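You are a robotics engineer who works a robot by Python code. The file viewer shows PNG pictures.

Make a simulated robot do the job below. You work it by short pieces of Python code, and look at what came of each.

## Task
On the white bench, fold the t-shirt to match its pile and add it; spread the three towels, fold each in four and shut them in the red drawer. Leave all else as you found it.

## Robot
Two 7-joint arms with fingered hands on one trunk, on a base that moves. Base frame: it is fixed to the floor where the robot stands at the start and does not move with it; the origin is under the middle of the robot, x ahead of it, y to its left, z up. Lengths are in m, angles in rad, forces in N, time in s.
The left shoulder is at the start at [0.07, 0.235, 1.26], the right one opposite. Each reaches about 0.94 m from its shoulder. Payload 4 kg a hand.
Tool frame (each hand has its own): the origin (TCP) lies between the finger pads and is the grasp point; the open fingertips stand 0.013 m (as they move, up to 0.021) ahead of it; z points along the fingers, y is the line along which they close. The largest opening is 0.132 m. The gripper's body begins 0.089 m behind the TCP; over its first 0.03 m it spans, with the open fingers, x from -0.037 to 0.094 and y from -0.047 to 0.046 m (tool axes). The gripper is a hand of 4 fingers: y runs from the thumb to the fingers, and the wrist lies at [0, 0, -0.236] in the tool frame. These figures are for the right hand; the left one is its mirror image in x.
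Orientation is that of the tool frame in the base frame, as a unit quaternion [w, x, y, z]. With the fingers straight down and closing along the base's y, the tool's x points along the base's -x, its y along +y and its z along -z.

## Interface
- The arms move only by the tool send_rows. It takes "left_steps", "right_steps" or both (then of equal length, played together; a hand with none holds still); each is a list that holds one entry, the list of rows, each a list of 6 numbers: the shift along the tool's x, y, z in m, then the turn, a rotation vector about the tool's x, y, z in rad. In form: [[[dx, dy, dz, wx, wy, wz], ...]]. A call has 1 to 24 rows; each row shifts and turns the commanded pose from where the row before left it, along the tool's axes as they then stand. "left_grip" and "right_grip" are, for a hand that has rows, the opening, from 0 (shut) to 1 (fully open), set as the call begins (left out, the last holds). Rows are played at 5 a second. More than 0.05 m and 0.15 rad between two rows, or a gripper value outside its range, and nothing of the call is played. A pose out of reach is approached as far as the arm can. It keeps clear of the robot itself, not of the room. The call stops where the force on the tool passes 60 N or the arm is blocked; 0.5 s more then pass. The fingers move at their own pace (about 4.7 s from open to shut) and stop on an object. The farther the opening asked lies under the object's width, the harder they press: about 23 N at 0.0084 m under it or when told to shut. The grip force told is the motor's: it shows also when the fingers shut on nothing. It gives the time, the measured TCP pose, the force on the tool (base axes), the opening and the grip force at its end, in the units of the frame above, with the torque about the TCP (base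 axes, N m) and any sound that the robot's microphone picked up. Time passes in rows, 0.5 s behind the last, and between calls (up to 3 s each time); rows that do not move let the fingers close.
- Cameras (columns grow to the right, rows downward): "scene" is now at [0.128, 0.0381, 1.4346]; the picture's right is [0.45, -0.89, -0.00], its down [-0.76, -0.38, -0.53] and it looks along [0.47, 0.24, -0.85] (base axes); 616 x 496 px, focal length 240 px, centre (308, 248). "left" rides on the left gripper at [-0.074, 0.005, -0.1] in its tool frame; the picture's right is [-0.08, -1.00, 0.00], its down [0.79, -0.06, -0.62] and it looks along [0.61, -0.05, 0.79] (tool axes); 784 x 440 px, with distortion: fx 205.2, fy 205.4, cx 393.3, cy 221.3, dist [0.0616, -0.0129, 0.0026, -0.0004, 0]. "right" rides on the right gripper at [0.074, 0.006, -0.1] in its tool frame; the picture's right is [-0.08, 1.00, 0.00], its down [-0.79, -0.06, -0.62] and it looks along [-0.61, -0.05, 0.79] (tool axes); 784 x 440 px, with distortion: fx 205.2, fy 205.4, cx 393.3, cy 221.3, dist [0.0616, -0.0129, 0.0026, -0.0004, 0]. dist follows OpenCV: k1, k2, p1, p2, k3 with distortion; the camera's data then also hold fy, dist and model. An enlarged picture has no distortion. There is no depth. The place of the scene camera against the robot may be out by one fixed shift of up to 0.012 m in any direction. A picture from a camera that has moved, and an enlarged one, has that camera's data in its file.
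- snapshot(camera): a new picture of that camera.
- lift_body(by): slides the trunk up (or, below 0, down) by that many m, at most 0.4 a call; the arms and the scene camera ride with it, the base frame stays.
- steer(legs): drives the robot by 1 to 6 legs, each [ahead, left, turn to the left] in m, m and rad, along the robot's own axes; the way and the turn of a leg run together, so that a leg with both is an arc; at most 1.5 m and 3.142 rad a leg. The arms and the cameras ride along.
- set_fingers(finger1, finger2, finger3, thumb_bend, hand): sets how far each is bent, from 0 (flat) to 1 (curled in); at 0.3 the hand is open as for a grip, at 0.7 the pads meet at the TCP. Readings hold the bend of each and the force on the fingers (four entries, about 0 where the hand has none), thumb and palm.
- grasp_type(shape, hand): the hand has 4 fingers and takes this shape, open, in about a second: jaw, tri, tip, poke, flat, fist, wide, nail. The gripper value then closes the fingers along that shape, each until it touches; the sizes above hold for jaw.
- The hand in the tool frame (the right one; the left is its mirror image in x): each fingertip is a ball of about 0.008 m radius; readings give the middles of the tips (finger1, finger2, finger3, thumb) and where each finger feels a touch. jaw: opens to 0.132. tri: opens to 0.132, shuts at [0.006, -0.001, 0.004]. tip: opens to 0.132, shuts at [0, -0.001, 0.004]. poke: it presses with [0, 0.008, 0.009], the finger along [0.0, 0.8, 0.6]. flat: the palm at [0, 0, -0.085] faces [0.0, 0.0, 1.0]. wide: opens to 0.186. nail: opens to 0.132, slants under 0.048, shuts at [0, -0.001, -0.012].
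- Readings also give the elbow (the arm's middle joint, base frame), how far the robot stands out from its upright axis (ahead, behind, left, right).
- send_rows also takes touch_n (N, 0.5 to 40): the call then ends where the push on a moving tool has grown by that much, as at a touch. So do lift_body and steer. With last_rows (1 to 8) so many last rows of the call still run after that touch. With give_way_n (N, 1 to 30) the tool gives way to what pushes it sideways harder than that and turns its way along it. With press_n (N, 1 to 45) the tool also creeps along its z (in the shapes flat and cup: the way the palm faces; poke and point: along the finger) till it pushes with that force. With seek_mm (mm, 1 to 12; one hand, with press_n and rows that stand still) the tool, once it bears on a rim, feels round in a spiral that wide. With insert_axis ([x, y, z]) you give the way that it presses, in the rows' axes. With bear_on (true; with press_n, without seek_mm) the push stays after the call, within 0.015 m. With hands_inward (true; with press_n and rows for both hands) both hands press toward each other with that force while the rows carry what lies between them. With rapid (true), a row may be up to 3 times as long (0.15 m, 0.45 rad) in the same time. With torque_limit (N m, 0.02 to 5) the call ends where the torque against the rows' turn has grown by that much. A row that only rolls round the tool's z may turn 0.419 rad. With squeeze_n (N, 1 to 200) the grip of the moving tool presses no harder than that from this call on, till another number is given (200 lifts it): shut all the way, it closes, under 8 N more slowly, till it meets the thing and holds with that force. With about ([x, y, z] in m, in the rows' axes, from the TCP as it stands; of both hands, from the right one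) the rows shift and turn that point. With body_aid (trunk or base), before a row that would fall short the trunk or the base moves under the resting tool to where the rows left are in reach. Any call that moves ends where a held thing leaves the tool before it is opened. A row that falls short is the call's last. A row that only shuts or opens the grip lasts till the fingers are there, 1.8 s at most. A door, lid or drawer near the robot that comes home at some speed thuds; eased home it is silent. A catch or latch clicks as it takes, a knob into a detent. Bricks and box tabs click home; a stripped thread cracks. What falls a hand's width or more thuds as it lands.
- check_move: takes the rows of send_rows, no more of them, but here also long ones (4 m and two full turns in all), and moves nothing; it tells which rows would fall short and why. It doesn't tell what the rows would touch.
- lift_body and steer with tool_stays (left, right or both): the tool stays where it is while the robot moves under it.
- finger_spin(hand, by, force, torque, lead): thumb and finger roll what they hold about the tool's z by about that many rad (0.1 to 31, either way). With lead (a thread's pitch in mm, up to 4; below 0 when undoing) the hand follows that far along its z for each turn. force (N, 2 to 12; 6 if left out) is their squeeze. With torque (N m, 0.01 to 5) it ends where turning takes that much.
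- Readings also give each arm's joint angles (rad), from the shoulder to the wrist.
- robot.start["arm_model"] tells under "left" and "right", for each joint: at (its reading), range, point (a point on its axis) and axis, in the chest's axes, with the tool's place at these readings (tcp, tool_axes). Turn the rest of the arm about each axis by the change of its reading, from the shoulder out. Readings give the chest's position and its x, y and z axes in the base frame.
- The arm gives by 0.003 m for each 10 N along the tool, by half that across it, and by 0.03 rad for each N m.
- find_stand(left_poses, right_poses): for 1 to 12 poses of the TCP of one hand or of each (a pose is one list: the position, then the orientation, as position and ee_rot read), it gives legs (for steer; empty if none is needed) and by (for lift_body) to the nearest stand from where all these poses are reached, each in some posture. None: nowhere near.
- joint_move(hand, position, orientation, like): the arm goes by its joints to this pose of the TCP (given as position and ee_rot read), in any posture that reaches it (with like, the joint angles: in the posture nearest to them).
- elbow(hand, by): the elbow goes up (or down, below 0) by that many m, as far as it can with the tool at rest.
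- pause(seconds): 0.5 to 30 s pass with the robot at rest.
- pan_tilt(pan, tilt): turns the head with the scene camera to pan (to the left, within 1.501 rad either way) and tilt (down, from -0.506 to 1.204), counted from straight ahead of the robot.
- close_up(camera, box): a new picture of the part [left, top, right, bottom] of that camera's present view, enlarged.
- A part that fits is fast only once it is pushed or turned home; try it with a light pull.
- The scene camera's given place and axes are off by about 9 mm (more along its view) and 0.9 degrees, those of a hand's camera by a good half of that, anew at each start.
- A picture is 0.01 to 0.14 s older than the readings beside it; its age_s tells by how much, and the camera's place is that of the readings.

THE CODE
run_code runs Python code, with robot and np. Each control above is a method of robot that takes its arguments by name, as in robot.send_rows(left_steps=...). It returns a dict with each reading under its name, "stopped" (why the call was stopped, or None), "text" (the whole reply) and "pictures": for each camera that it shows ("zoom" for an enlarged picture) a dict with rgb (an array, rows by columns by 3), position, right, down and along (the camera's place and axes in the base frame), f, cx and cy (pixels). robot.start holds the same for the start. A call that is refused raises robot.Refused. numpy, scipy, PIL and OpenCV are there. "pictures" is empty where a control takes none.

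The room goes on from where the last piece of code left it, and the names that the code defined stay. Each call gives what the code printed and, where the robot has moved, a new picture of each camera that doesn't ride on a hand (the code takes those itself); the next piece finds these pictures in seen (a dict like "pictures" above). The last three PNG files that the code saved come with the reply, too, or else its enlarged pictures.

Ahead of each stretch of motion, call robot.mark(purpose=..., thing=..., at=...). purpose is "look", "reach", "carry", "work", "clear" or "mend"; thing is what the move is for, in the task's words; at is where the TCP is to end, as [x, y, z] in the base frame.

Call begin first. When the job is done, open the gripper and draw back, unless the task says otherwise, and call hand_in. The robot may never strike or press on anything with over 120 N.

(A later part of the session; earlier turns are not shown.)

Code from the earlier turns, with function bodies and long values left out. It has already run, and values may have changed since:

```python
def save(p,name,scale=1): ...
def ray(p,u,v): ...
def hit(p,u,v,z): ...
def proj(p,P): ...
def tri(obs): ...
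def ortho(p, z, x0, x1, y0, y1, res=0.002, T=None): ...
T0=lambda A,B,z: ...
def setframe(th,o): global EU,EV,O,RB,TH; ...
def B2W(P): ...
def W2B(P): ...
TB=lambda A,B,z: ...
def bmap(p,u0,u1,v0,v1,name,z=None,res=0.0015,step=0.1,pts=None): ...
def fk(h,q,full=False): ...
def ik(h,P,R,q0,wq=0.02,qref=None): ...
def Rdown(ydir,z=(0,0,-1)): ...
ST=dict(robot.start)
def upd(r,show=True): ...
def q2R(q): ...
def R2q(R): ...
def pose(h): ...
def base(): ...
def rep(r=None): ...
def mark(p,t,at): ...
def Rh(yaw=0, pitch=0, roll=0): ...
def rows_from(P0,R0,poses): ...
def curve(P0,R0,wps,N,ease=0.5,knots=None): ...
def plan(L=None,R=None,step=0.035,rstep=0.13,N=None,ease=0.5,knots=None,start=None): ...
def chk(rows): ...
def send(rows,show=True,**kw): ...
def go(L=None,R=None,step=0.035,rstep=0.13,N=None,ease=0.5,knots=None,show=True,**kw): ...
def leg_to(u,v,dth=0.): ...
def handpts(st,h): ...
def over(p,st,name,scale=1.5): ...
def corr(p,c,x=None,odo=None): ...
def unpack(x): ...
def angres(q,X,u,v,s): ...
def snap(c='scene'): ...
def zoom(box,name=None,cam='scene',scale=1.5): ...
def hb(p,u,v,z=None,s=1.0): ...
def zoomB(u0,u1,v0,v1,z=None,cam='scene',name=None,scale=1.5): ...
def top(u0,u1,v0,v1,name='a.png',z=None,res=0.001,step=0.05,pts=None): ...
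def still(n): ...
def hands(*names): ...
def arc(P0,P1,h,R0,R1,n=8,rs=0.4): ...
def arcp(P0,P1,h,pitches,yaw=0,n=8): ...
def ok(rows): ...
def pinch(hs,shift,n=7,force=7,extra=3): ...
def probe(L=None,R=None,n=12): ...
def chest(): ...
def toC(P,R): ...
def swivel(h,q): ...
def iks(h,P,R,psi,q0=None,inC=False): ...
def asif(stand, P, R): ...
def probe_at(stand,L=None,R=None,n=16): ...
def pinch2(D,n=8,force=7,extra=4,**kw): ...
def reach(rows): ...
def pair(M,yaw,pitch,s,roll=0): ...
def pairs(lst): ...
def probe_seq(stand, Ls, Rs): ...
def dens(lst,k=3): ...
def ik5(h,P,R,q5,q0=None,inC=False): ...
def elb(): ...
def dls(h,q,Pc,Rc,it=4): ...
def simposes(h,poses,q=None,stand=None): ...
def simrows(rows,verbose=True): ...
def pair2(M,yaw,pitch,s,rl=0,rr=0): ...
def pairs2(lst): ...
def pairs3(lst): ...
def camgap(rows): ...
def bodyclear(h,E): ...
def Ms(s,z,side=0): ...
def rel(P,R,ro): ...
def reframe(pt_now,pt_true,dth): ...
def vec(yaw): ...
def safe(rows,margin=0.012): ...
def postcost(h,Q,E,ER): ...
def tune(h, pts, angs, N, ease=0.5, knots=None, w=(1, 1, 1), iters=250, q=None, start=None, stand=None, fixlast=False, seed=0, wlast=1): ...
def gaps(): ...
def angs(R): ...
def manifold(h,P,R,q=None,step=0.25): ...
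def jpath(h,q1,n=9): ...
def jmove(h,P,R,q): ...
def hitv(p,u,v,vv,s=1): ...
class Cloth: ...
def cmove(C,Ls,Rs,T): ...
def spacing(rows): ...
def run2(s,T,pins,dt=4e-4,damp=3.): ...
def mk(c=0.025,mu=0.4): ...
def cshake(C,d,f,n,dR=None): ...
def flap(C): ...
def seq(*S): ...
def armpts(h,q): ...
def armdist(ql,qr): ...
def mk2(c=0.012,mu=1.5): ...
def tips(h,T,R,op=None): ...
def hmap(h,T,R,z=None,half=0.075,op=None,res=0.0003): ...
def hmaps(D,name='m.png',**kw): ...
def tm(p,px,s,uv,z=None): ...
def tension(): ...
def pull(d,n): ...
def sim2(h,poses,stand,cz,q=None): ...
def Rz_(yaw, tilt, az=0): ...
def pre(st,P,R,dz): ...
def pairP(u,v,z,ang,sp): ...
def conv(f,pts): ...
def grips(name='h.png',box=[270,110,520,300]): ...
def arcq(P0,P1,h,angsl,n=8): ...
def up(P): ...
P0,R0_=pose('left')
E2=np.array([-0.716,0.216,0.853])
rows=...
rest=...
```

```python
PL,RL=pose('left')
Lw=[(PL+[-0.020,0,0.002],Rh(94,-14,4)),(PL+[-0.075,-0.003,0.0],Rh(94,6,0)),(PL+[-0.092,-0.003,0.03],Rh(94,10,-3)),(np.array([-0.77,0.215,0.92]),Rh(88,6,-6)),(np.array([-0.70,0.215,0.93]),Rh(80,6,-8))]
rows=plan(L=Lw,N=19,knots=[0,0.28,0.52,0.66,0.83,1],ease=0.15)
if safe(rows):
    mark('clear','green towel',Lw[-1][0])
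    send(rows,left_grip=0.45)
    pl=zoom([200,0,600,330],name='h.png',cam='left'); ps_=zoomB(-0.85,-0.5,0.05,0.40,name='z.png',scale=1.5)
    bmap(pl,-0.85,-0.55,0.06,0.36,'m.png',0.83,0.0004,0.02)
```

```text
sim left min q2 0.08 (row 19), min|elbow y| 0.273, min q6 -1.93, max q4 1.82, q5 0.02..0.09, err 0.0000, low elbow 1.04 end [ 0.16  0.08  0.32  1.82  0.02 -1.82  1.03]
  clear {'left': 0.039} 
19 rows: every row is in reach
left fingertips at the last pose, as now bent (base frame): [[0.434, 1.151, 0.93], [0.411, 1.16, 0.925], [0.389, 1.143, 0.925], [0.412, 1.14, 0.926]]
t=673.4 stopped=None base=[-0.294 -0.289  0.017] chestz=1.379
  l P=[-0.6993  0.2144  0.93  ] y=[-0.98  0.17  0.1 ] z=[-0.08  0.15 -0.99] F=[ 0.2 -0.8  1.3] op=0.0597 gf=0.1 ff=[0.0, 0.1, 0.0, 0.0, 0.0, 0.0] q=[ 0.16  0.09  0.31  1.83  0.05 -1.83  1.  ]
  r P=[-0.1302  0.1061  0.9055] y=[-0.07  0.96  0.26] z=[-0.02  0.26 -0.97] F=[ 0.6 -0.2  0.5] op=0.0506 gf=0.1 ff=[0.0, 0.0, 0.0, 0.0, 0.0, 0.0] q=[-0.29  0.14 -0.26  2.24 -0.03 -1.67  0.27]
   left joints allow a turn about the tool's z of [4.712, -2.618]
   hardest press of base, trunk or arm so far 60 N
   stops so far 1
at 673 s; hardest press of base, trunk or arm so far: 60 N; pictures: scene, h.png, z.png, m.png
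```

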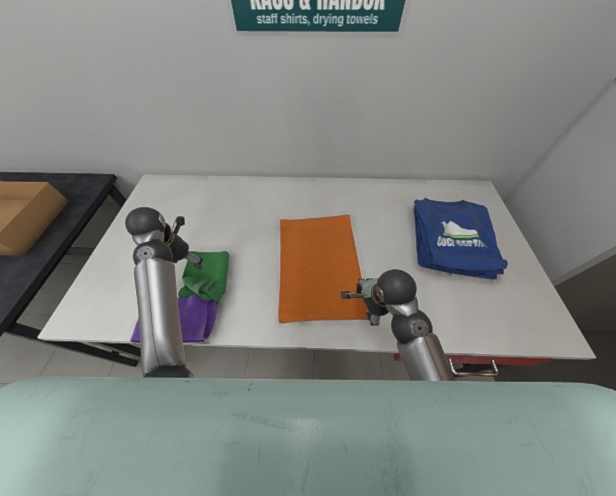

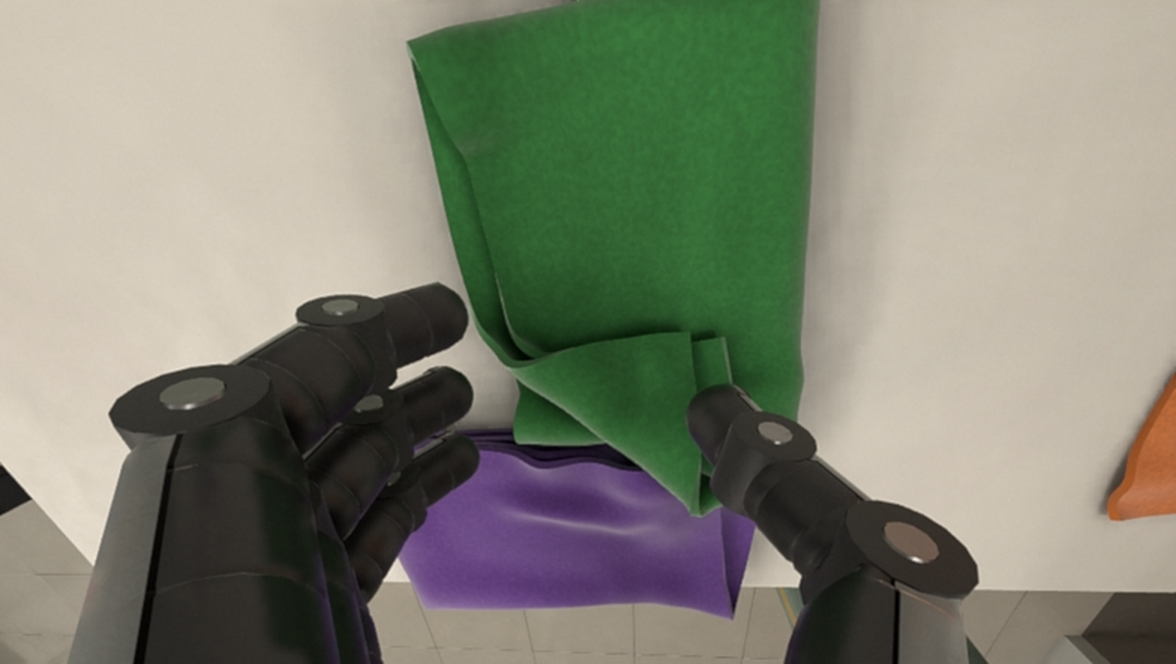

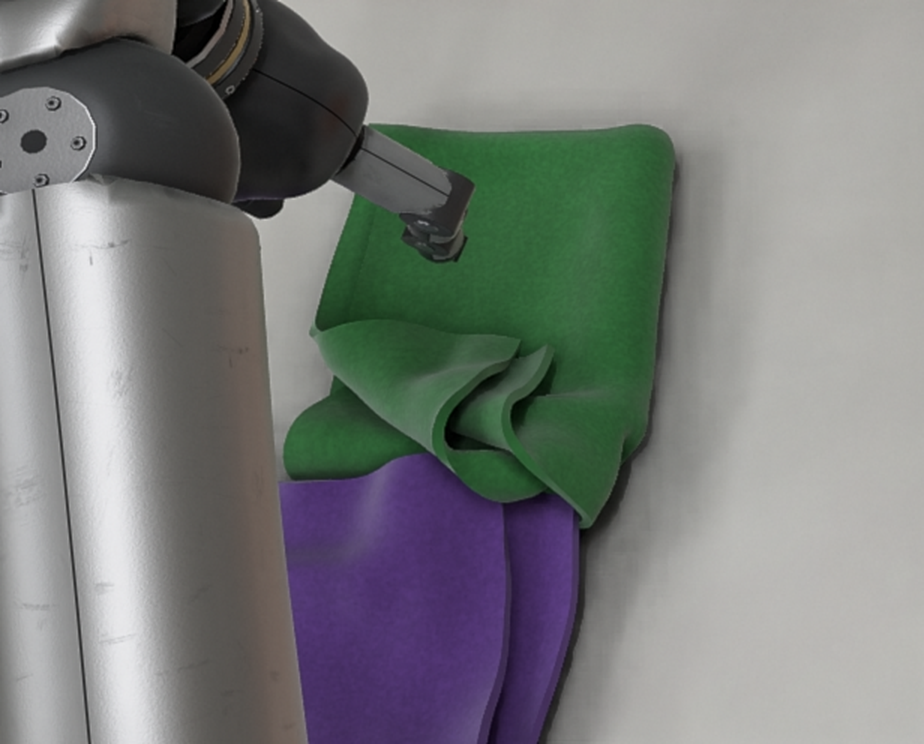

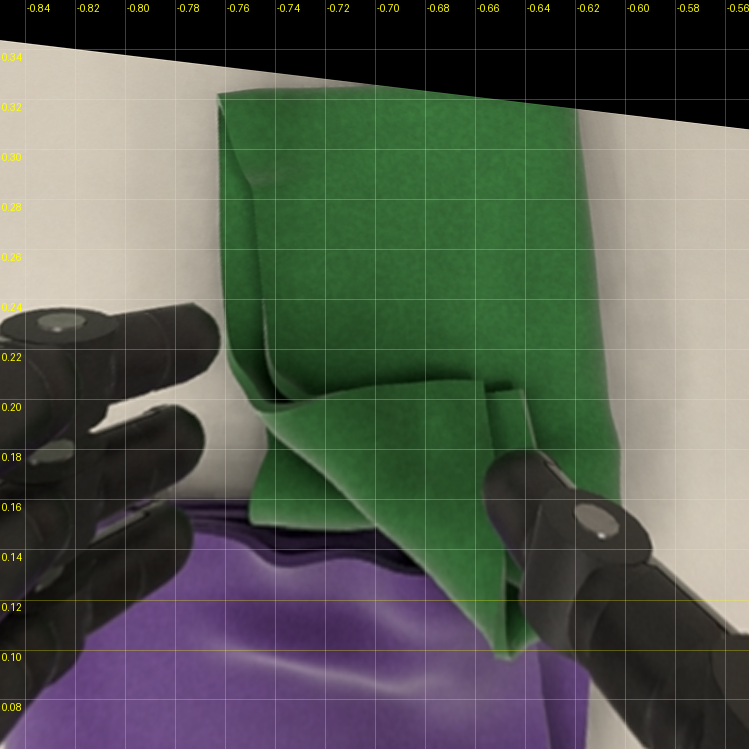

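```python
def T2p(a,b): 
    X,e=tri([(pl,a[0]/1.5,a[1]/1.5),(ps_,b[0]/1.5,b[1]/1.5)]); return W2B(X).round(4),np.round(e,4)
print('c1',T2p((690,333),(518,338))); print('c2',T2p((724,338),(551,347))); print('nose',T2p((505,368),(315,332))); print('loop',T2p((697,516),(440,452)))
print('purple corner',T2p((732,617),(500,735)))
```

```text
c1 (array([-0.6569,  0.2078,  0.8333]), array([0.0001, 0.0001]))
c2 (array([-0.6412,  0.2042,  0.8321]), array([0.0001, 0.0001]))
nose (array([-0.7426,  0.2013,  0.8477]), array([0.0001, 0.0001]))
loop (array([-0.6562,  0.1337,  0.8744]), array([0.0001, 0.0001]))
purple corner (array([-0.6196,  0.0261,  0.8419]), array([0.0056, 0.0056]))
at 673 s; hardest press of base, trunk or arm so far: 60 N; pictures: none, as the robot has not moved
```

```python
Rt=Rh(142,14,-4); off=Rt@np.array([0,-0.076,0.004])
path=[(-0.650,0.236,0.872),(-0.656,0.229,0.834),(-0.664,0.207,0.833),(-0.677,0.184,0.849),(-0.696,0.158,0.870),(-0.719,0.130,0.875),(-0.744,0.100,0.866),(-0.752,0.09,0.90)]
Lw=[(np.array(p_)-off,Rt) for p_ in path]
kn=[0,0.36,0.48,0.56,0.64,0.72,0.80,0.89,1]
rows=plan(L=Lw,N=34,knots=kn,ease=0.1); print(len(rows['left']))
if safe(rows):
    mark('mend','green towel',Lw[-2][0])
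    send(rows,left_grip=1.0)
    pl=zoom([150,0,640,345],name='h.png',cam='left'); ps_=zoomB(-0.9,-0.5,0.0,0.40,name='z.png',scale=1.5)
```

```text
34
  sim left min q2 0.12 (row 1), min|elbow y| 0.284, min q6 -2.01, max q4 2.00, q5 0.00..0.45, err 0.0008, low elbow 1.04 end [-0.15  0.21  0.48  2.    0.   -2.01  1.98]
  clear {'left': 0.039} 
only first 24 of 34
34 rows: every row is in reach
left fingertips at the last pose, as now bent (base frame): [[0.266, 1.193, 0.897], [0.257, 1.172, 0.895], [0.249, 1.151, 0.894], [0.327, 1.144, 0.878]]
t=681.1 stopped=None base=[-0.294 -0.289  0.017] chestz=1.380
  l P=[-0.7976  0.0331  0.9216] y=[-0.6  -0.76  0.24] z=[-0.21 -0.14 -0.97] F=[ 0.5 -1.   1.2] op=0.1320 gf=0.0 ff=[0.0, 0.0, 0.0, 0.1, 0.0, 0.0] q=[-0.2   0.3   0.38  2.01  0.25 -2.01  1.87]
  r P=[-0.1305  0.1063  0.9055] y=[-0.07  0.96  0.26] z=[-0.02  0.26 -0.97] F=[ 0.5 -0.5  0.2] op=0.0506 gf=0.0 ff=[0.0, 0.0, 0.0, 0.0, 0.0, 0.1] q=[-0.29  0.14 -0.26  2.24 -0.03 -1.67  0.26]
   left joints allow a turn about the tool's z of [5.061, -1.047]
   hardest press of base, trunk or arm so far 60 N
   stops so far 1
at 681 s; hardest press of base, trunk or arm so far: 60 N; pictures: scene, h.png, z.png
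```

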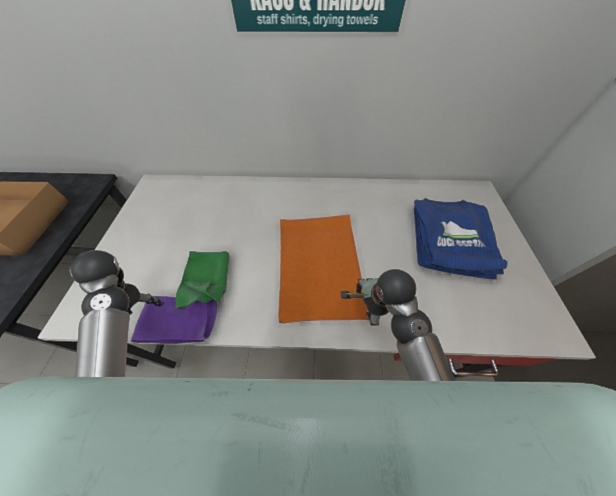

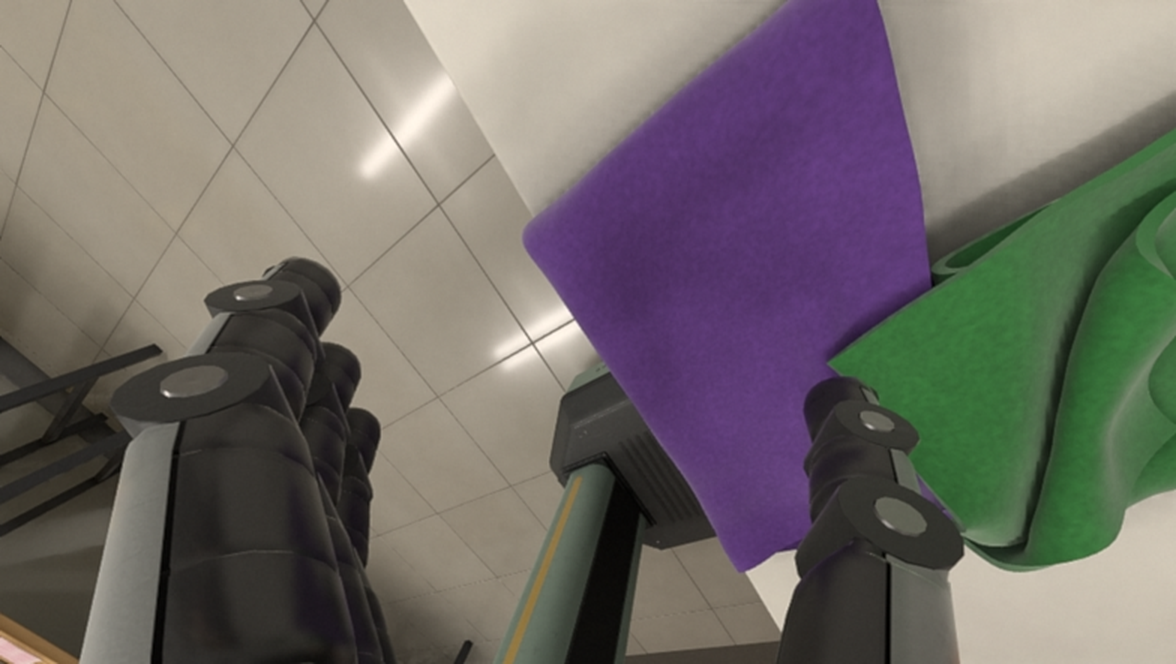

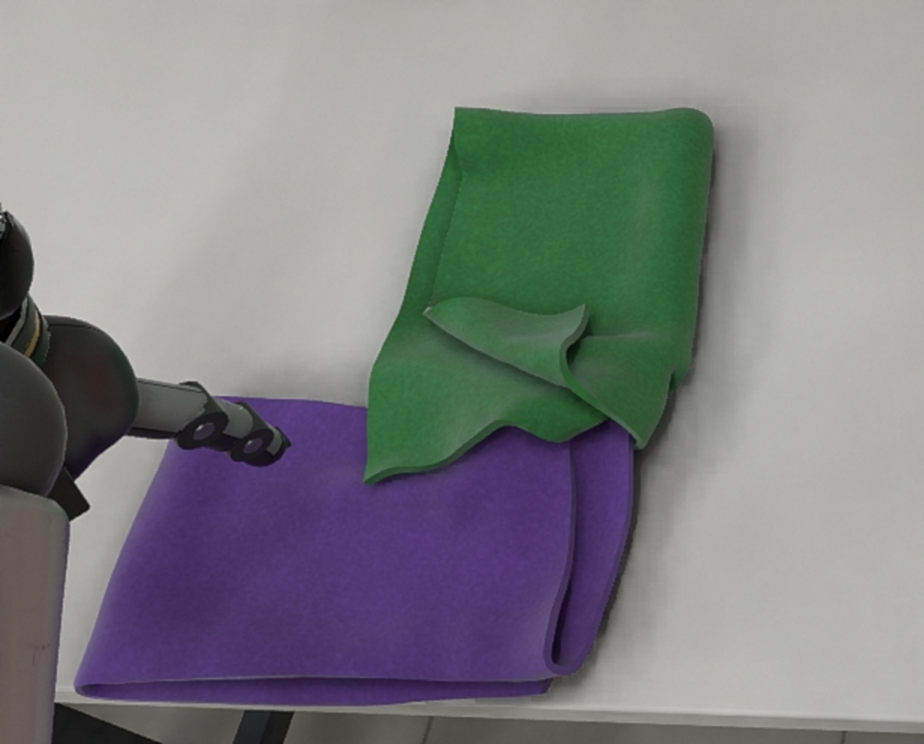

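```python
print(hb(ps_,585,305,0.833,1.5),hb(ps_,425,312,0.836,1.5),hb(ps_,470,297,0.843,1.5),hb(ps_,365,482,0.835,1.5))
Rt=Rh(145,13,-6); off=Rt@np.array([0,-0.076,0.004])
path=[(-0.70,0.19,0.905),(-0.678,0.240,0.872),(-0.678,0.232,0.833),(-0.681,0.206,0.832),(-0.688,0.182,0.848),(-0.702,0.157,0.866),(-0.722,0.130,0.871),(-0.746,0.102,0.864),(-0.752,0.095,0.895)]
Lw=[(np.array(p_)-off,Rt) for p_ in path]
kn=[0,0.2,0.33,0.45,0.54,0.62,0.70,0.79,0.89,1]
rows=plan(L=Lw,N=28,knots=kn,ease=0.1); print(len(rows['left']))
if safe(rows):
    mark('mend','green towel',Lw[-2][0])
    send(rows)
    pl=zoom([150,0,640,345],name='h.png',cam='left'); ps_=zoomB(-0.9,-0.5,0.0,0.40,name='z.png',scale=1.5)
```

```text
[-0.6528  0.1981  0.833 ] [-0.736   0.1904  0.836 ] [-0.7107  0.1964  0.843 ] [-0.7368  0.0967  0.835 ]
28
  sim left min q2 0.06 (row 5), min|elbow y| 0.270, min q6 -2.01, max q4 2.01, q5 -0.54..0.58, err 0.0263, low elbow 1.04 end [-0.14  0.16  0.52  2.01 -0.11 -1.97  2.1 ]
  clear {'left': 0.039} 
only first 24 of 28
28 rows: left hand would fall short: row 1, 2, 3, 5 (row 1: joint 6 at its end (1 is at the shoulder); short by 0.005 m and 0.0 rad; another posture of the arm reaches the last pose; with body_aid the robot looks for a place from which the rows are in reach)
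left fingertips at the last pose, as now bent (base frame): [[0.164, 1.229, 0.899], [0.156, 1.208, 0.898], [0.148, 1.186, 0.895], [0.294, 1.161, 0.866]]
at 681 s; hardest press of base, trunk or arm so far: 60 N; pictures: scene
```

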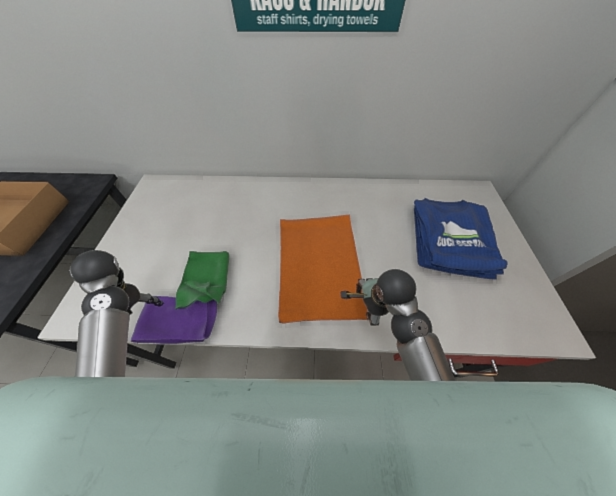

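```python
path=[(-0.715,0.17,0.895,2),(-0.686,0.232,0.870,9),(-0.686,0.225,0.833,13),(-0.688,0.198,0.832,13),(-0.694,0.175,0.847,13),(-0.706,0.151,0.864,12),(-0.724,0.126,0.869,11),(-0.746,0.100,0.862,10),(-0.752,0.095,0.895,3)]
Lw=[]
for u_,v_,z_,p_ in path:
    Rt=Rh(143,p_,-7); Lw.append((np.array([u_,v_,z_])-Rt@np.array([0,-0.076,0.004]),Rt))
kn=[0,0.17,0.32,0.44,0.53,0.61,0.69,0.78,0.88,1]
rows=plan(L=Lw,N=24,knots=kn,ease=0.1); print(len(rows['left']))
if safe(rows):
    mark('mend','green towel',Lw[-2][0])
    send(rows)
    pl=zoom([150,0,640,345],name='h.png',cam='left'); ps_=zoomB(-0.9,-0.5,0.0,0.40,name='z.png',scale=1.5)
```

```text
24
  sim left min q2 0.11 (row 24), min|elbow y| 0.289, min q6 -1.98, max q4 2.03, q5 0.26..0.33, err 0.0000, low elbow 1.04 end [-0.18  0.11  0.55  2.03  0.33 -1.85  1.64]
  clear {'left': 0.039} 
24 rows: every row is in reach
left fingertips at the last pose, as now bent (base frame): [[0.15, 1.242, 0.904], [0.141, 1.22, 0.902], [0.133, 1.199, 0.898], [0.28, 1.167, 0.895]]
t=686.2 stopped=None base=[-0.294 -0.289  0.017] chestz=1.380
  l P=[-0.7967  0.0345  0.9032] y=[-0.6  -0.8   0.05] z=[-0.13  0.03 -0.99] F=[ 0.1 -0.7  1.8] op=0.1320 gf=0.0 ff=[0.1, 0.2, 0.0, 0.0, 0.1, 0.0] q=[-0.18  0.11  0.55  2.04  0.34 -1.85  1.63]
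  r P=[-0.1305  0.1062  0.9055] y=[-0.07  0.96  0.26] z=[-0.02  0.26 -0.97] F=[ 0.8 -0.2  0.2] op=0.0506 gf=0.0 ff=[0.0, 0.0, 0.0, 0.0, 0.0, 0.0] q=[-0.29  0.14 -0.26  2.24 -0.03 -1.66  0.26]
   left joints allow a turn about the tool's z of [5.236, -1.745]
   hardest press of base, trunk or arm so far 60 N
   stops so far 1
at 686 s; hardest press of base, trunk or arm so far: 60 N; pictures: scene, h.png, z.png
```

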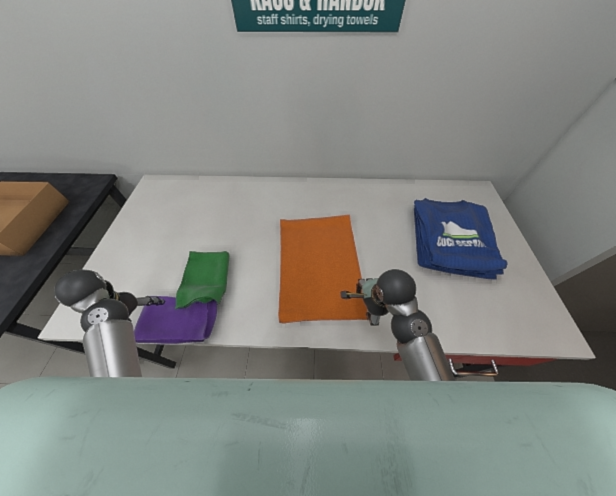

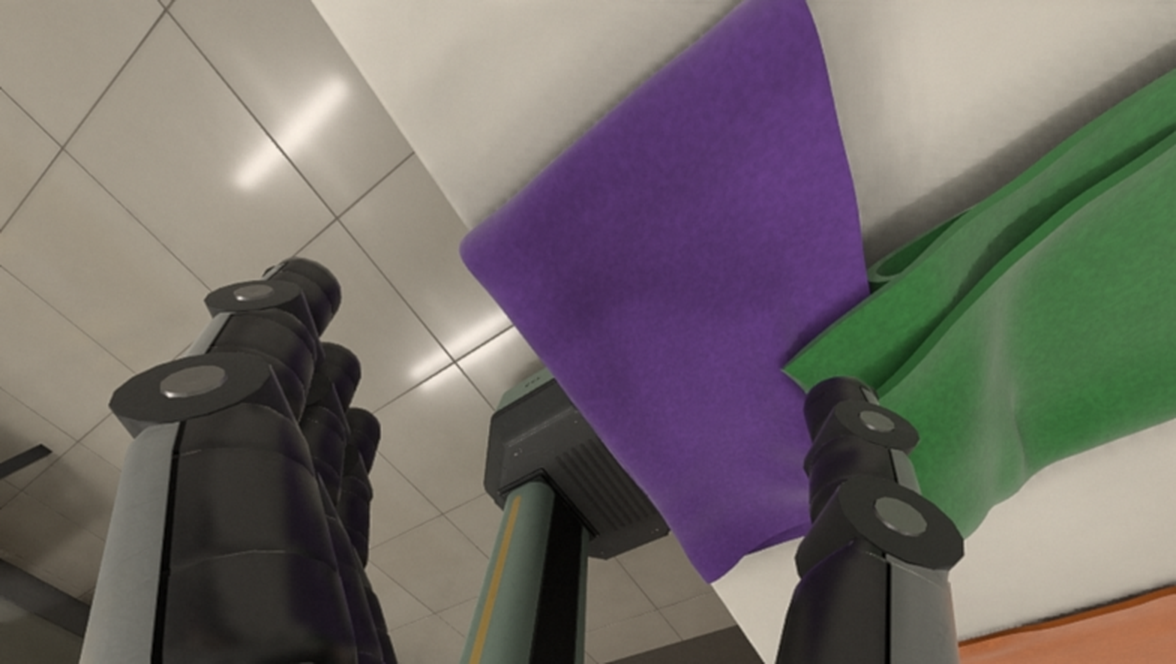

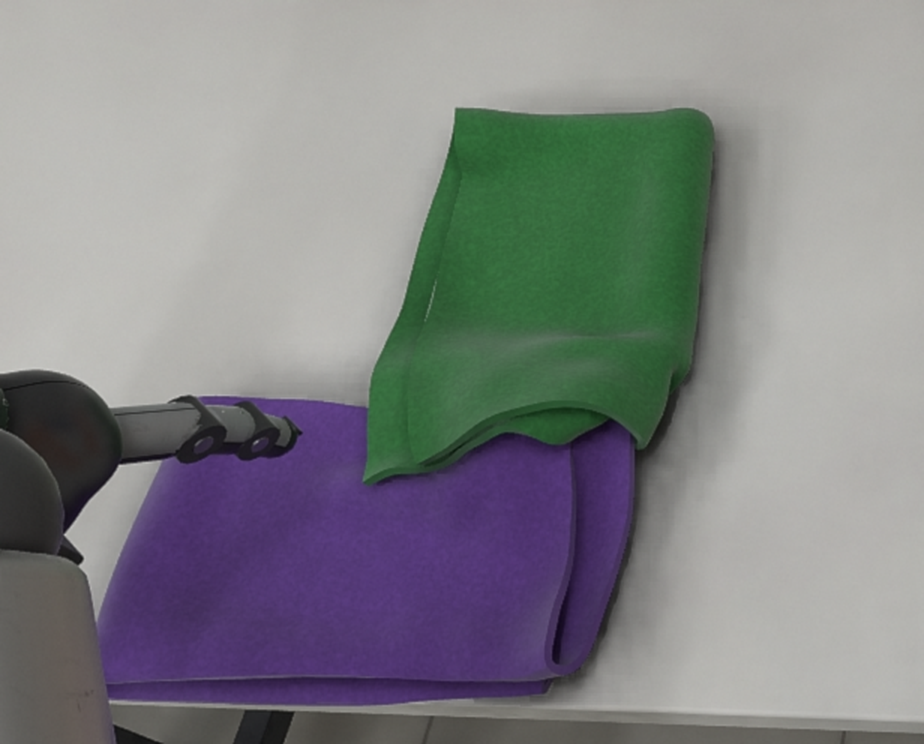

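```python
top(-0.55,0.0,-0.05,0.65,'t.png')
NL=np.array([-0.405,0.072,0]);NR=np.array([-0.113,0.092,0]); yO=4.0
TL=NL+0.021*vec(yO)+0.024*vec(yO-90); TR=NR+0.021*vec(yO)-0.024*vec(yO-90)
PL,RL=pose('left');PR,RR=pose('right')
for bu in(-0.294,-0.262):
    st=(bu,-0.289,0.017 if bu<-0.29 else 0.04)
    HL=pre(st,TL+[0,0,0.878],Rh(yO,10),0); HR=pre(st,TR+[0,0,0.878],Rh(yO,10),0)
    kn=[0,0.33,0.68,1]
    pts_=[np.array([-0.70,0.07,0.94]),np.array([-0.55,0.10,0.93]),HL[0]]
    wl=tune('left',pts_,[(100,8,-10),(50,15,-8),tuple(angs(HL[1]))],N=22,fixlast=True,knots=kn,iters=200,w=(0.7,1,1))
    rows=plan(L=wl,R=[(PR*(1-k)+HR[0]*k,HR[1]) for k in kn[1:]],N=22,knots=kn); o=simrows(rows); print(len(rows['left']))
    for h,T in(('left',TL),('right',TR)):
        ps=curve(T+[0,0,0.878],Rh(yO,10),[(T+[0,0,0.815],Rh(yO,5)),(T+0.021*vec(yO)+[0,0,0.815],Rh(yO,5))],6)
        Q,E,ER=sim2(h,ps,st,1.38,o[h][0][-1]); print(bu,h,bodyclear(h,o[h][1]),bodyclear(h,E),Q[-1].round(2))
```

```text
left cost 0.06 [[100.0, 9.0, -9.0], [51.0, 14.0, -7.0], [4.0, 10.0, 0.0]] end q [-0.15  0.08 -0.41  2.05 -0.39 -1.74  0.85]
  sim left min q2 0.08 (row 22), min|elbow y| 0.251, min q6 -1.87, max q4 2.29, q5 -0.39..0.32, err 0.0000, low elbow 1.03 end [-0.15  0.08 -0.41  2.05 -0.39 -1.74  0.85]
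  sim right min q2 0.09 (row 8), min|elbow y| 0.260, min q6 -1.75, max q4 2.22, q5 -0.03..-0.03, err 0.0000, low elbow 1.04 end [-0.22  0.1  -0.26  2.11 -0.03 -1.7   0.25]
22
-0.294 left 0.039 0.039 [-0.09  0.04 -0.36  1.81 -0.39 -1.64  0.81]
-0.294 right 0.039 0.039 [-0.14  0.05 -0.23  1.85 -0.03 -1.62  0.21]
left cost 0.06 [[100.0, 9.0, -10.0], [50.0, 14.0, -8.0], [3.0, 10.0, 0.0]] end q [-0.19  0.07 -0.33  2.08 -0.38 -1.73  0.74]
  sim left min q2 0.07 (row 22), min|elbow y| 0.248, min q6 -1.87, max q4 2.29, q5 -0.38..0.32, err 0.0000, low elbow 1.03 end [-0.19  0.07 -0.33  2.08 -0.38 -1.73  0.74]
  sim right min q2 0.11 (row 8), min|elbow y| 0.265, min q6 -1.75, max q4 2.22, q5 -0.03..-0.02, err 0.0000, low elbow 1.04 end [-0.19  0.13 -0.35  2.1  -0.02 -1.7   0.37]
22
-0.262 left 0.039 0.039 [-0.11  0.04 -0.29  1.82 -0.39 -1.63  0.71]
-0.262 right 0.039 0.039 [-0.12  0.06 -0.3   1.84 -0.03 -1.63  0.31]
at 686 s; hardest press of base, trunk or arm so far: 60 N; pictures: t.png
```

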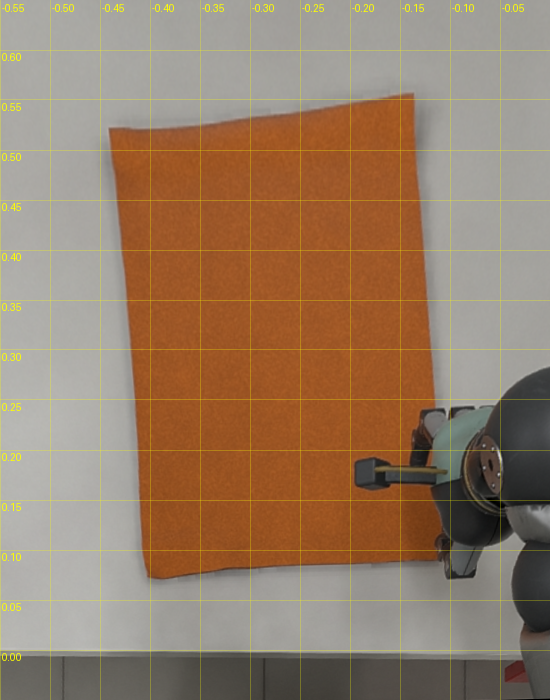

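```python
kn=[0,0.33,0.68,1]
wl=[(np.array([-0.70,0.07,0.94]),Rh(100,9,-9)),(np.array([-0.54,0.10,0.93]),Rh(51,14,-7)),(TL+[0,0,0.878],Rh(yO,10))]
HR=(TR+[0,0,0.878],Rh(yO,10))
rows=plan(L=wl,R=[(PR*(1-k)+HR[0]*k,HR[1]) for k in kn[1:]],N=22,knots=kn)
if safe(rows):
    mark('reach','orange towel',TL+[0,0,0.878])
    send(rows,left_grip=0.38,right_grip=0.38)
    hmaps({'left':(TL+[0,0,0.815],Rh(yO,5)),'right':(TR+[0,0,0.815],Rh(yO,5))})
    hands()
```

```text
sim left min q2 0.08 (row 22), min|elbow y| 0.251, min q6 -1.87, max q4 2.29, q5 -0.39..0.32, err 0.0000, low elbow 1.03 end [-0.15  0.08 -0.41  2.05 -0.39 -1.74  0.86]
  sim right min q2 0.09 (row 8), min|elbow y| 0.260, min q6 -1.75, max q4 2.22, q5 -0.03..-0.03, err 0.0000, low elbow 1.04 end [-0.22  0.1  -0.26  2.11 -0.03 -1.7   0.25]
  clear {'left': 0.039, 'right': 0.039} camgap 0.085
22 rows: every row is in reach
left fingertips at the last pose, as now bent (base frame): [[0.46, 0.816, 0.886], [0.452, 0.837, 0.887], [0.444, 0.859, 0.886], [0.314, 0.787, 0.862]]
right fingertips at the last pose, as now bent (base frame): [[0.489, 0.615, 0.879], [0.497, 0.593, 0.879], [0.505, 0.571, 0.879], [0.434, 0.57, 0.869]]
t=691.2 stopped=None base=[-0.294 -0.289  0.017] chestz=1.380
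  l P=[-0.3826  0.0943  0.8791] y=[-0.07  0.98  0.17] z=[-0.01  0.17 -0.99] F=[-0.3 -0.4  1.3] op=0.0501 gf=0.1 ff=[0.0, 0.0, 0.0, 0.0, 0.0, 0.1] q=[-0.16  0.09 -0.42  2.07 -0.38 -1.74  0.84]
  r P=[-0.137   0.1101  0.8786] y=[-0.07  0.98  0.17] z=[-0.01  0.17 -0.99] F=[ 0.4 -0.2  0.2] op=0.0506 gf=0.1 ff=[0.0, 0.1, 0.0, 0.1, 0.0, 0.0] q=[-0.23  0.1  -0.26  2.12 -0.02 -1.7   0.24]
   left joints allow a turn about the tool's z of [1.92, -2.967]
   right joints allow a turn about the tool's z of [3.316, -2.269]
   hardest press of base, trunk or arm so far 60 N
   stops so far 1
at 691 s; hardest press of base, trunk or arm so far: 60 N; pictures: scene, m.png, h.png
```

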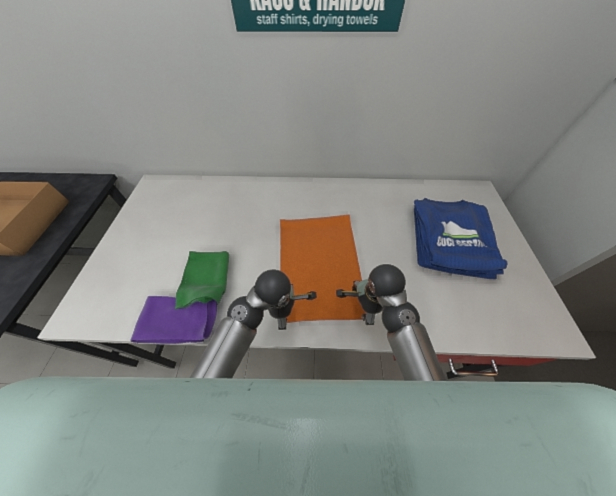

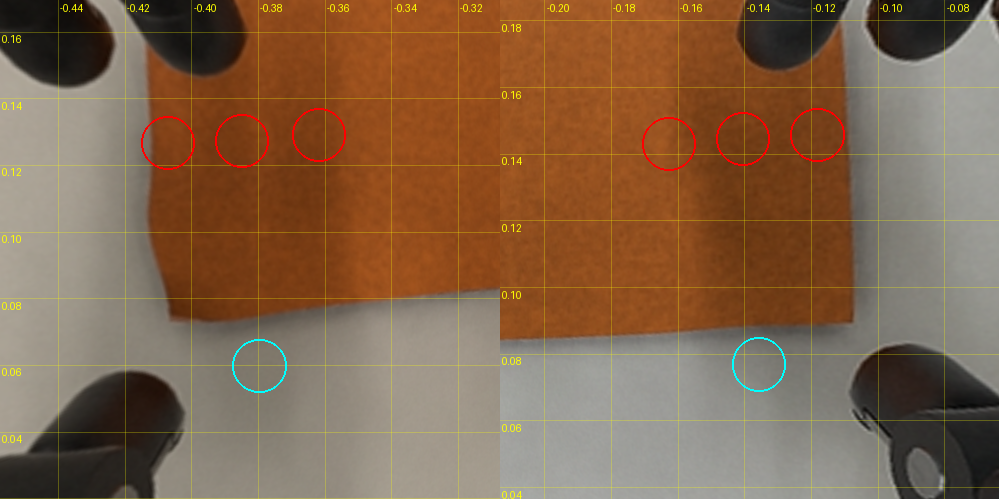

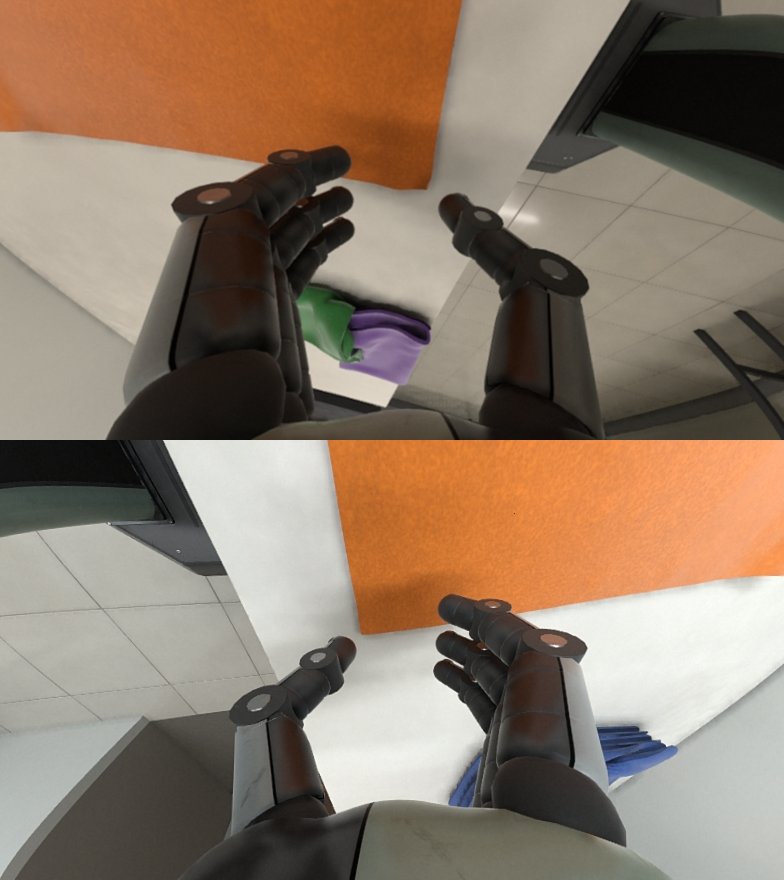

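```python
TL=np.array([-0.386,0.096,0]); TR=np.array([-0.134,0.109,0])
rows=plan(L=[(TL+[0,0,0.822],Rh(yO,5))],R=[(TR+[0,0,0.822],Rh(yO,5))],N=5)
send(rows,show=False)
send({h:still(4) for h in('left','right')},press_n=6,show=False)
print(pose('left')[0],pose('right')[0],ST['left_force'],ST['right_force'])
r=pinch2({'left':0.021*vec(yO),'right':0.021*vec(yO)},n=7,force=6,extra=6)
grips(); top(-0.55,0.0,-0.05,0.65,'t.png')
```

```text
[-0.3859  0.0964  0.8179] [-0.135   0.1101  0.8167] [-0.5, -0.5, 2.6] [-1.0, -0.8, 6.9]
t=696.9 stopped=None base=[-0.294 -0.289  0.017] chestz=1.380
  l P=[-0.3868  0.1184  0.8177] y=[-0.07  0.99  0.09] z=[-0.01  0.09 -1.  ] F=[ 1.1 -1.3  5.7] op=0.0000 gf=23.4 ff=[0.0, 0.0, 0.0, 0.0, 0.0, 0.1] q=[-0.09  0.04 -0.36  1.82 -0.36 -1.65  0.78]
  r P=[-0.1371  0.132   0.8165] y=[-0.07  0.99  0.09] z=[-0.01  0.09 -1.  ] F=[-0.7  0.4  6.2] op=0.0000 gf=22.9 ff=[0.0, 0.0, 0.1, 0.0, 0.0, 0.0] q=[-0.15  0.04 -0.22  1.87 -0.03 -1.62  0.2 ]
   left_mean force [0.04, -0.44, 6.39]
   right_mean force [0.99, 0.06, 5.97]
   left joints allow a turn about the tool's z of [2.443, -3.316]
   right joints allow a turn about the tool's z of [3.84, -3.142]
   hardest press of base, trunk or arm so far 60 N
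   stops so far 1
left gap f2-thumb 0.0187 [ 0.0011  0.0103 -0.0037 -0.0082]
right gap f2-thumb 0.0214 [-0.001   0.0112 -0.0065 -0.0098]
at 698 s; hardest press of base, trunk or arm so far: 60 N; pictures: scene, h.png, t.png
```

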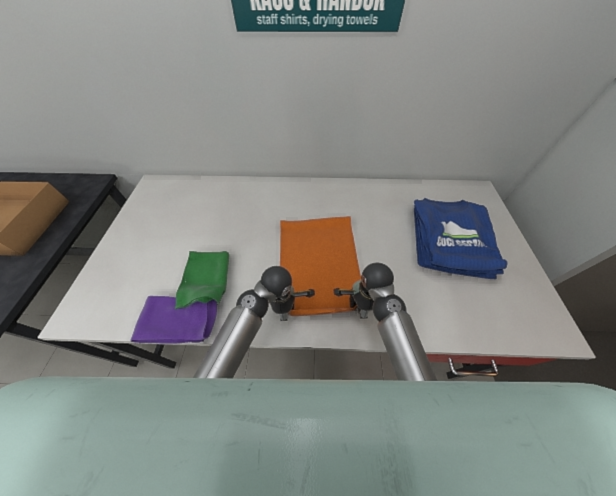

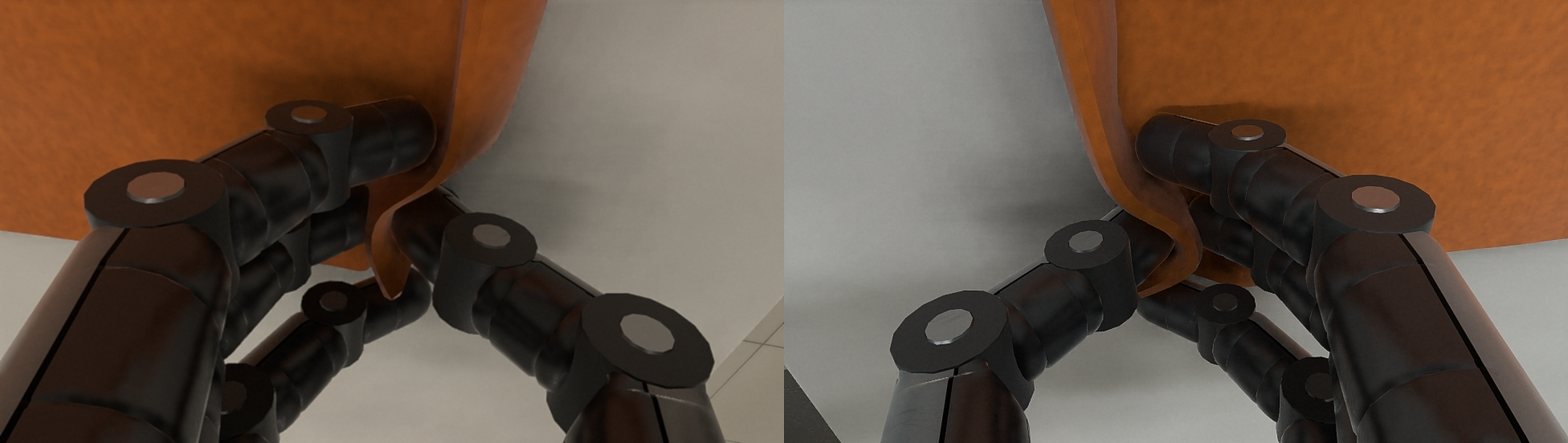

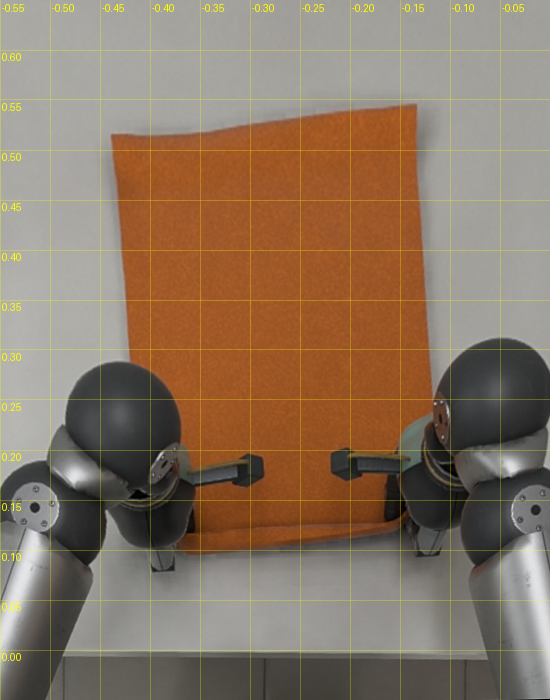

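```python
PL,RL=pose('left');PR,RR=pose('right'); dv=vec(yO)
def up(P): return [(np.r_[(P+0.016*dv)[:2],0.85],Rh(yO,8)),(np.r_[(P+0.042*dv)[:2],0.885],Rh(yO,8)),(np.r_[(P+0.072*dv)[:2],0.902],Rh(yO,6))]
rows=plan(L=up(PL),R=up(PR),N=7,knots=[0,0.33,0.68,1],ease=0.4)
if safe(rows):
    mark('work','orange towel',[-0.161,0.494,0.835])
    r=send(rows,show=False); gaps(); print(tension())
    b=base()
    if not r['stopped']: r=upd(robot.steer(legs=[leg_to(b[0]+0.205*dv[0],b[1]+0.205*dv[1],b[2])]),False)
    rep(r)
    top(-0.55,0.0,0.1,0.7,'t.png'); hands()
```

```text
sim left min q2 -0.09 (row 7), min|elbow y| 0.195, min q6 -1.85, max q4 1.89, q5 -0.37..-0.36, err 0.0000, low elbow 1.03 end [ 0.1  -0.09 -0.24  1.81 -0.36 -1.85  0.64]
  sim right min q2 -0.01 (row 7), min|elbow y| 0.227, min q6 -1.84, max q4 1.94, q5 -0.03..-0.03, err 0.0000, low elbow 1.03 end [ 0.09 -0.01 -0.19  1.85 -0.03 -1.84  0.16]
  clear {'left': 0.015, 'right': 0.035} camgap 0.090
7 rows: every row is in reach
left fingertips at the last pose, as now bent (base frame): [[0.479, 0.826, 0.897], [0.482, 0.852, 0.896], [0.455, 0.866, 0.899], [0.464, 0.845, 0.897]]
right fingertips at the last pose, as now bent (base frame): [[0.546, 0.632, 0.895], [0.564, 0.614, 0.894], [0.555, 0.587, 0.898], [0.545, 0.607, 0.896]]
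left gap 0.0189 [-0.0002  0.0113 -0.0086 -0.0075]
right gap 0.0224 [-0.001   0.0112 -0.0074 -0.0107]
(2.0, 0.2499)
t=701.8 stopped=None base=[-0.301 -0.088  0.016] chestz=1.380
  l P=[-0.4042  0.3953  0.9006] y=[-0.07  0.99  0.1 ] z=[-0.01  0.1  -0.99] F=[ 2.9 -0.4  1.5] op=0.0000 gf=22.4 ff=[0.0, 0.0, 0.0, 0.1, 0.0, 0.0] q=[ 0.09 -0.09 -0.25  1.83 -0.35 -1.85  0.64]
  r P=[-0.154   0.4088  0.8995] y=[-0.06  0.99  0.1 ] z=[-0.01  0.1  -0.99] F=[-2.7 -0.6 -0.4] op=0.0000 gf=23.0 ff=[0.0, 0.0, 0.1, 0.0, 0.0, 0.1] q=[ 0.08 -0.01 -0.19  1.87 -0.02 -1.84  0.17]
   hardest press of base, trunk or arm so far 60 N
   stops so far 1
at 702 s; hardest press of base, trunk or arm so far: 60 N; pictures: scene, t.png, h.png
```

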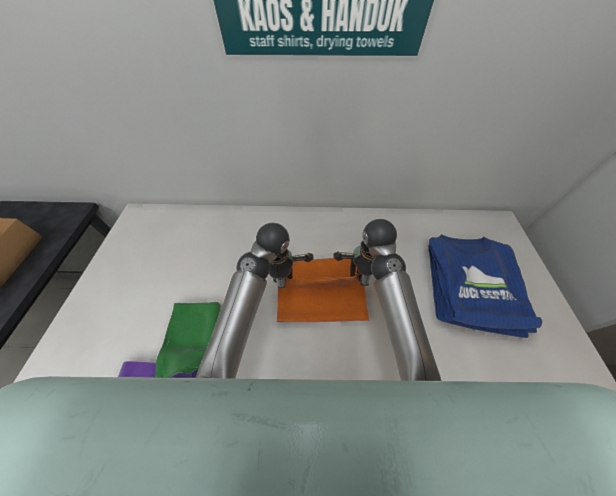

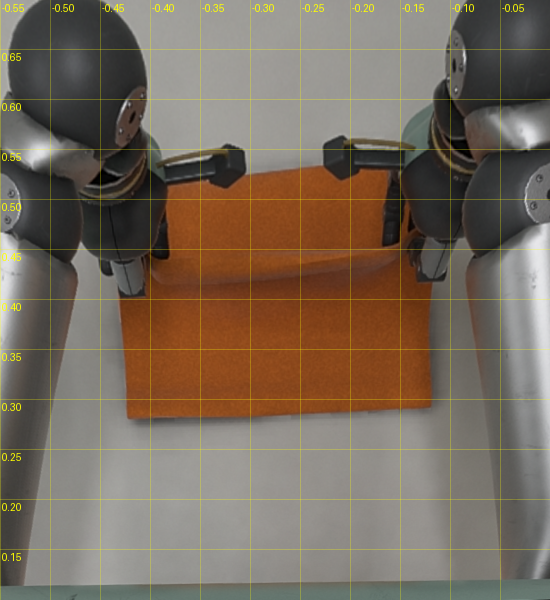

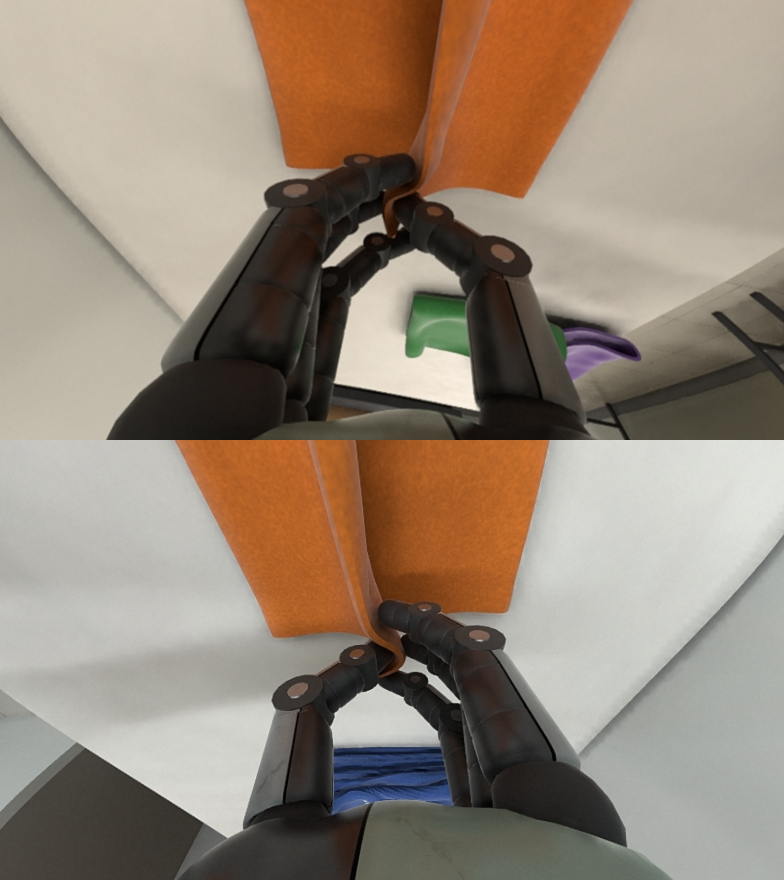

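```python
sl,sr=snap('left'),snap('right')
fl_=hb(sl,286,165,0.812); fr_=hb(sr,508,171,0.803); print(fl_,fr_,hb(sl,526,197,0.808),hb(sr,272,196,0.808))
PL,RL=pose('left');PR,RR=pose('right')
EL=np.array([-0.411,0.483,0.840]); ER_=np.array([-0.160,0.494,0.834])
Lw=[(PL*0.45+EL*0.55+[0,0.006,0.006],Rh(yO-1,-9)),(EL,Rh(yO-1,-22))]
Rw=[(PR*0.45+ER_*0.55+[0,0.006,0.006],Rh(yO-1,-9)),(ER_,Rh(yO-1,-22))]
rows=plan(L=Lw,R=Rw,N=8,knots=[0,0.5,1],ease=0.5); print(spacing(rows))
if abs(fr_[1]-0.543)<0.01 and safe(rows,0.005):
    send(rows); print(tension())
    top(-0.55,0.0,0.1,0.7,'t.png'); grips(box=[220,60,560,300])
```

```text
[-0.4377  0.5083  0.812 ] [-0.1293  0.5425  0.803 ] [-0.4253  0.2712  0.808 ] [-0.1188  0.2919  0.808 ]
[0.251 0.251 0.251 0.251 0.251 0.251 0.251 0.251]
  sim left min q2 -0.18 (row 5), min|elbow y| 0.169, min q6 -1.91, max q4 1.75, q5 -0.34..-0.24, err 0.0000, low elbow 1.04 end [ 0.72 -0.18 -0.01  0.68 -0.24 -1.8   0.43]
  sim right min q2 -0.11 (row 8), min|elbow y| 0.197, min q6 -1.91, max q4 1.78, q5 -0.02..-0.01, err 0.0000, low elbow 1.04 end [ 0.72 -0.11 -0.07  0.69 -0.01 -1.8   0.1 ]
  clear {'left': -0.004, 'right': 0.021} camgap 0.091
8 rows: every row is in reach
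left fingertips at the last pose, as now bent (base frame): [[0.754, 0.924, 0.838], [0.756, 0.949, 0.83], [0.733, 0.965, 0.844], [0.741, 0.944, 0.84]]
right fingertips at the last pose, as now bent (base frame): [[0.818, 0.73, 0.831], [0.834, 0.711, 0.825], [0.829, 0.685, 0.836], [0.818, 0.706, 0.837]]
at 702 s; hardest press of base, trunk or arm so far: 60 N; pictures: scene
```

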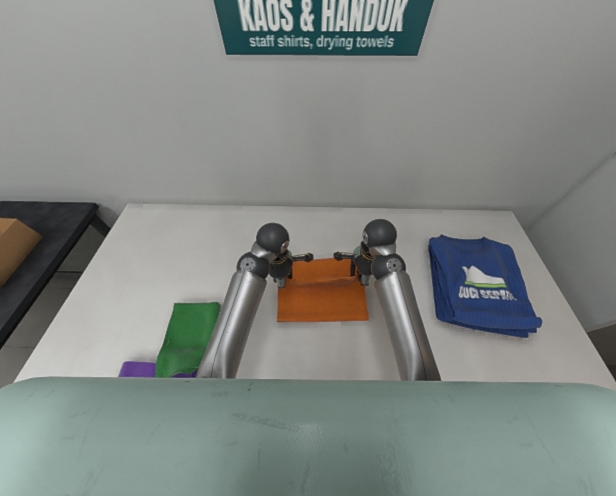

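```python
for ro,yw in[(-6,3),(6,3),(0,10),(8,10),(12,12),(-10,8)]:
    Lw=[(PL*0.45+EL*0.55+[0,0.006,0.006],Rh(yw,-9,ro)),(EL,Rh(yw,-20,ro))]
    rows=plan(L=Lw,R=Rw,N=8,knots=[0,0.5,1],ease=0.5); o=simrows(rows,False); print(ro,yw,bodyclear('left',o['left'][1]),o['left'][2].max().round(4),o['left'][0][-1].round(2))
```

```text
-6 3 -0.011 0.0 [ 0.65 -0.19  0.09  0.82 -0.24 -1.8   0.38]
6 3 0.004 0.0 [ 0.71 -0.17 -0.13  0.7  -0.26 -1.8   0.5 ]
0 10 -0.004 0.0 [ 0.66 -0.18  0.01  0.8  -0.22 -1.8   0.51]
8 10 0.006 0.0 [ 0.72 -0.17 -0.12  0.68 -0.22 -1.8   0.58]
12 12 0.009 0.0 [ 0.77 -0.18 -0.18  0.59 -0.21 -1.79  0.63]
-10 8 -0.014 0.0 [ 0.61 -0.2   0.18  0.88 -0.21 -1.8   0.38]
at 702 s; hardest press of base, trunk or arm so far: 60 N; pictures: none, as the robot has not moved
```

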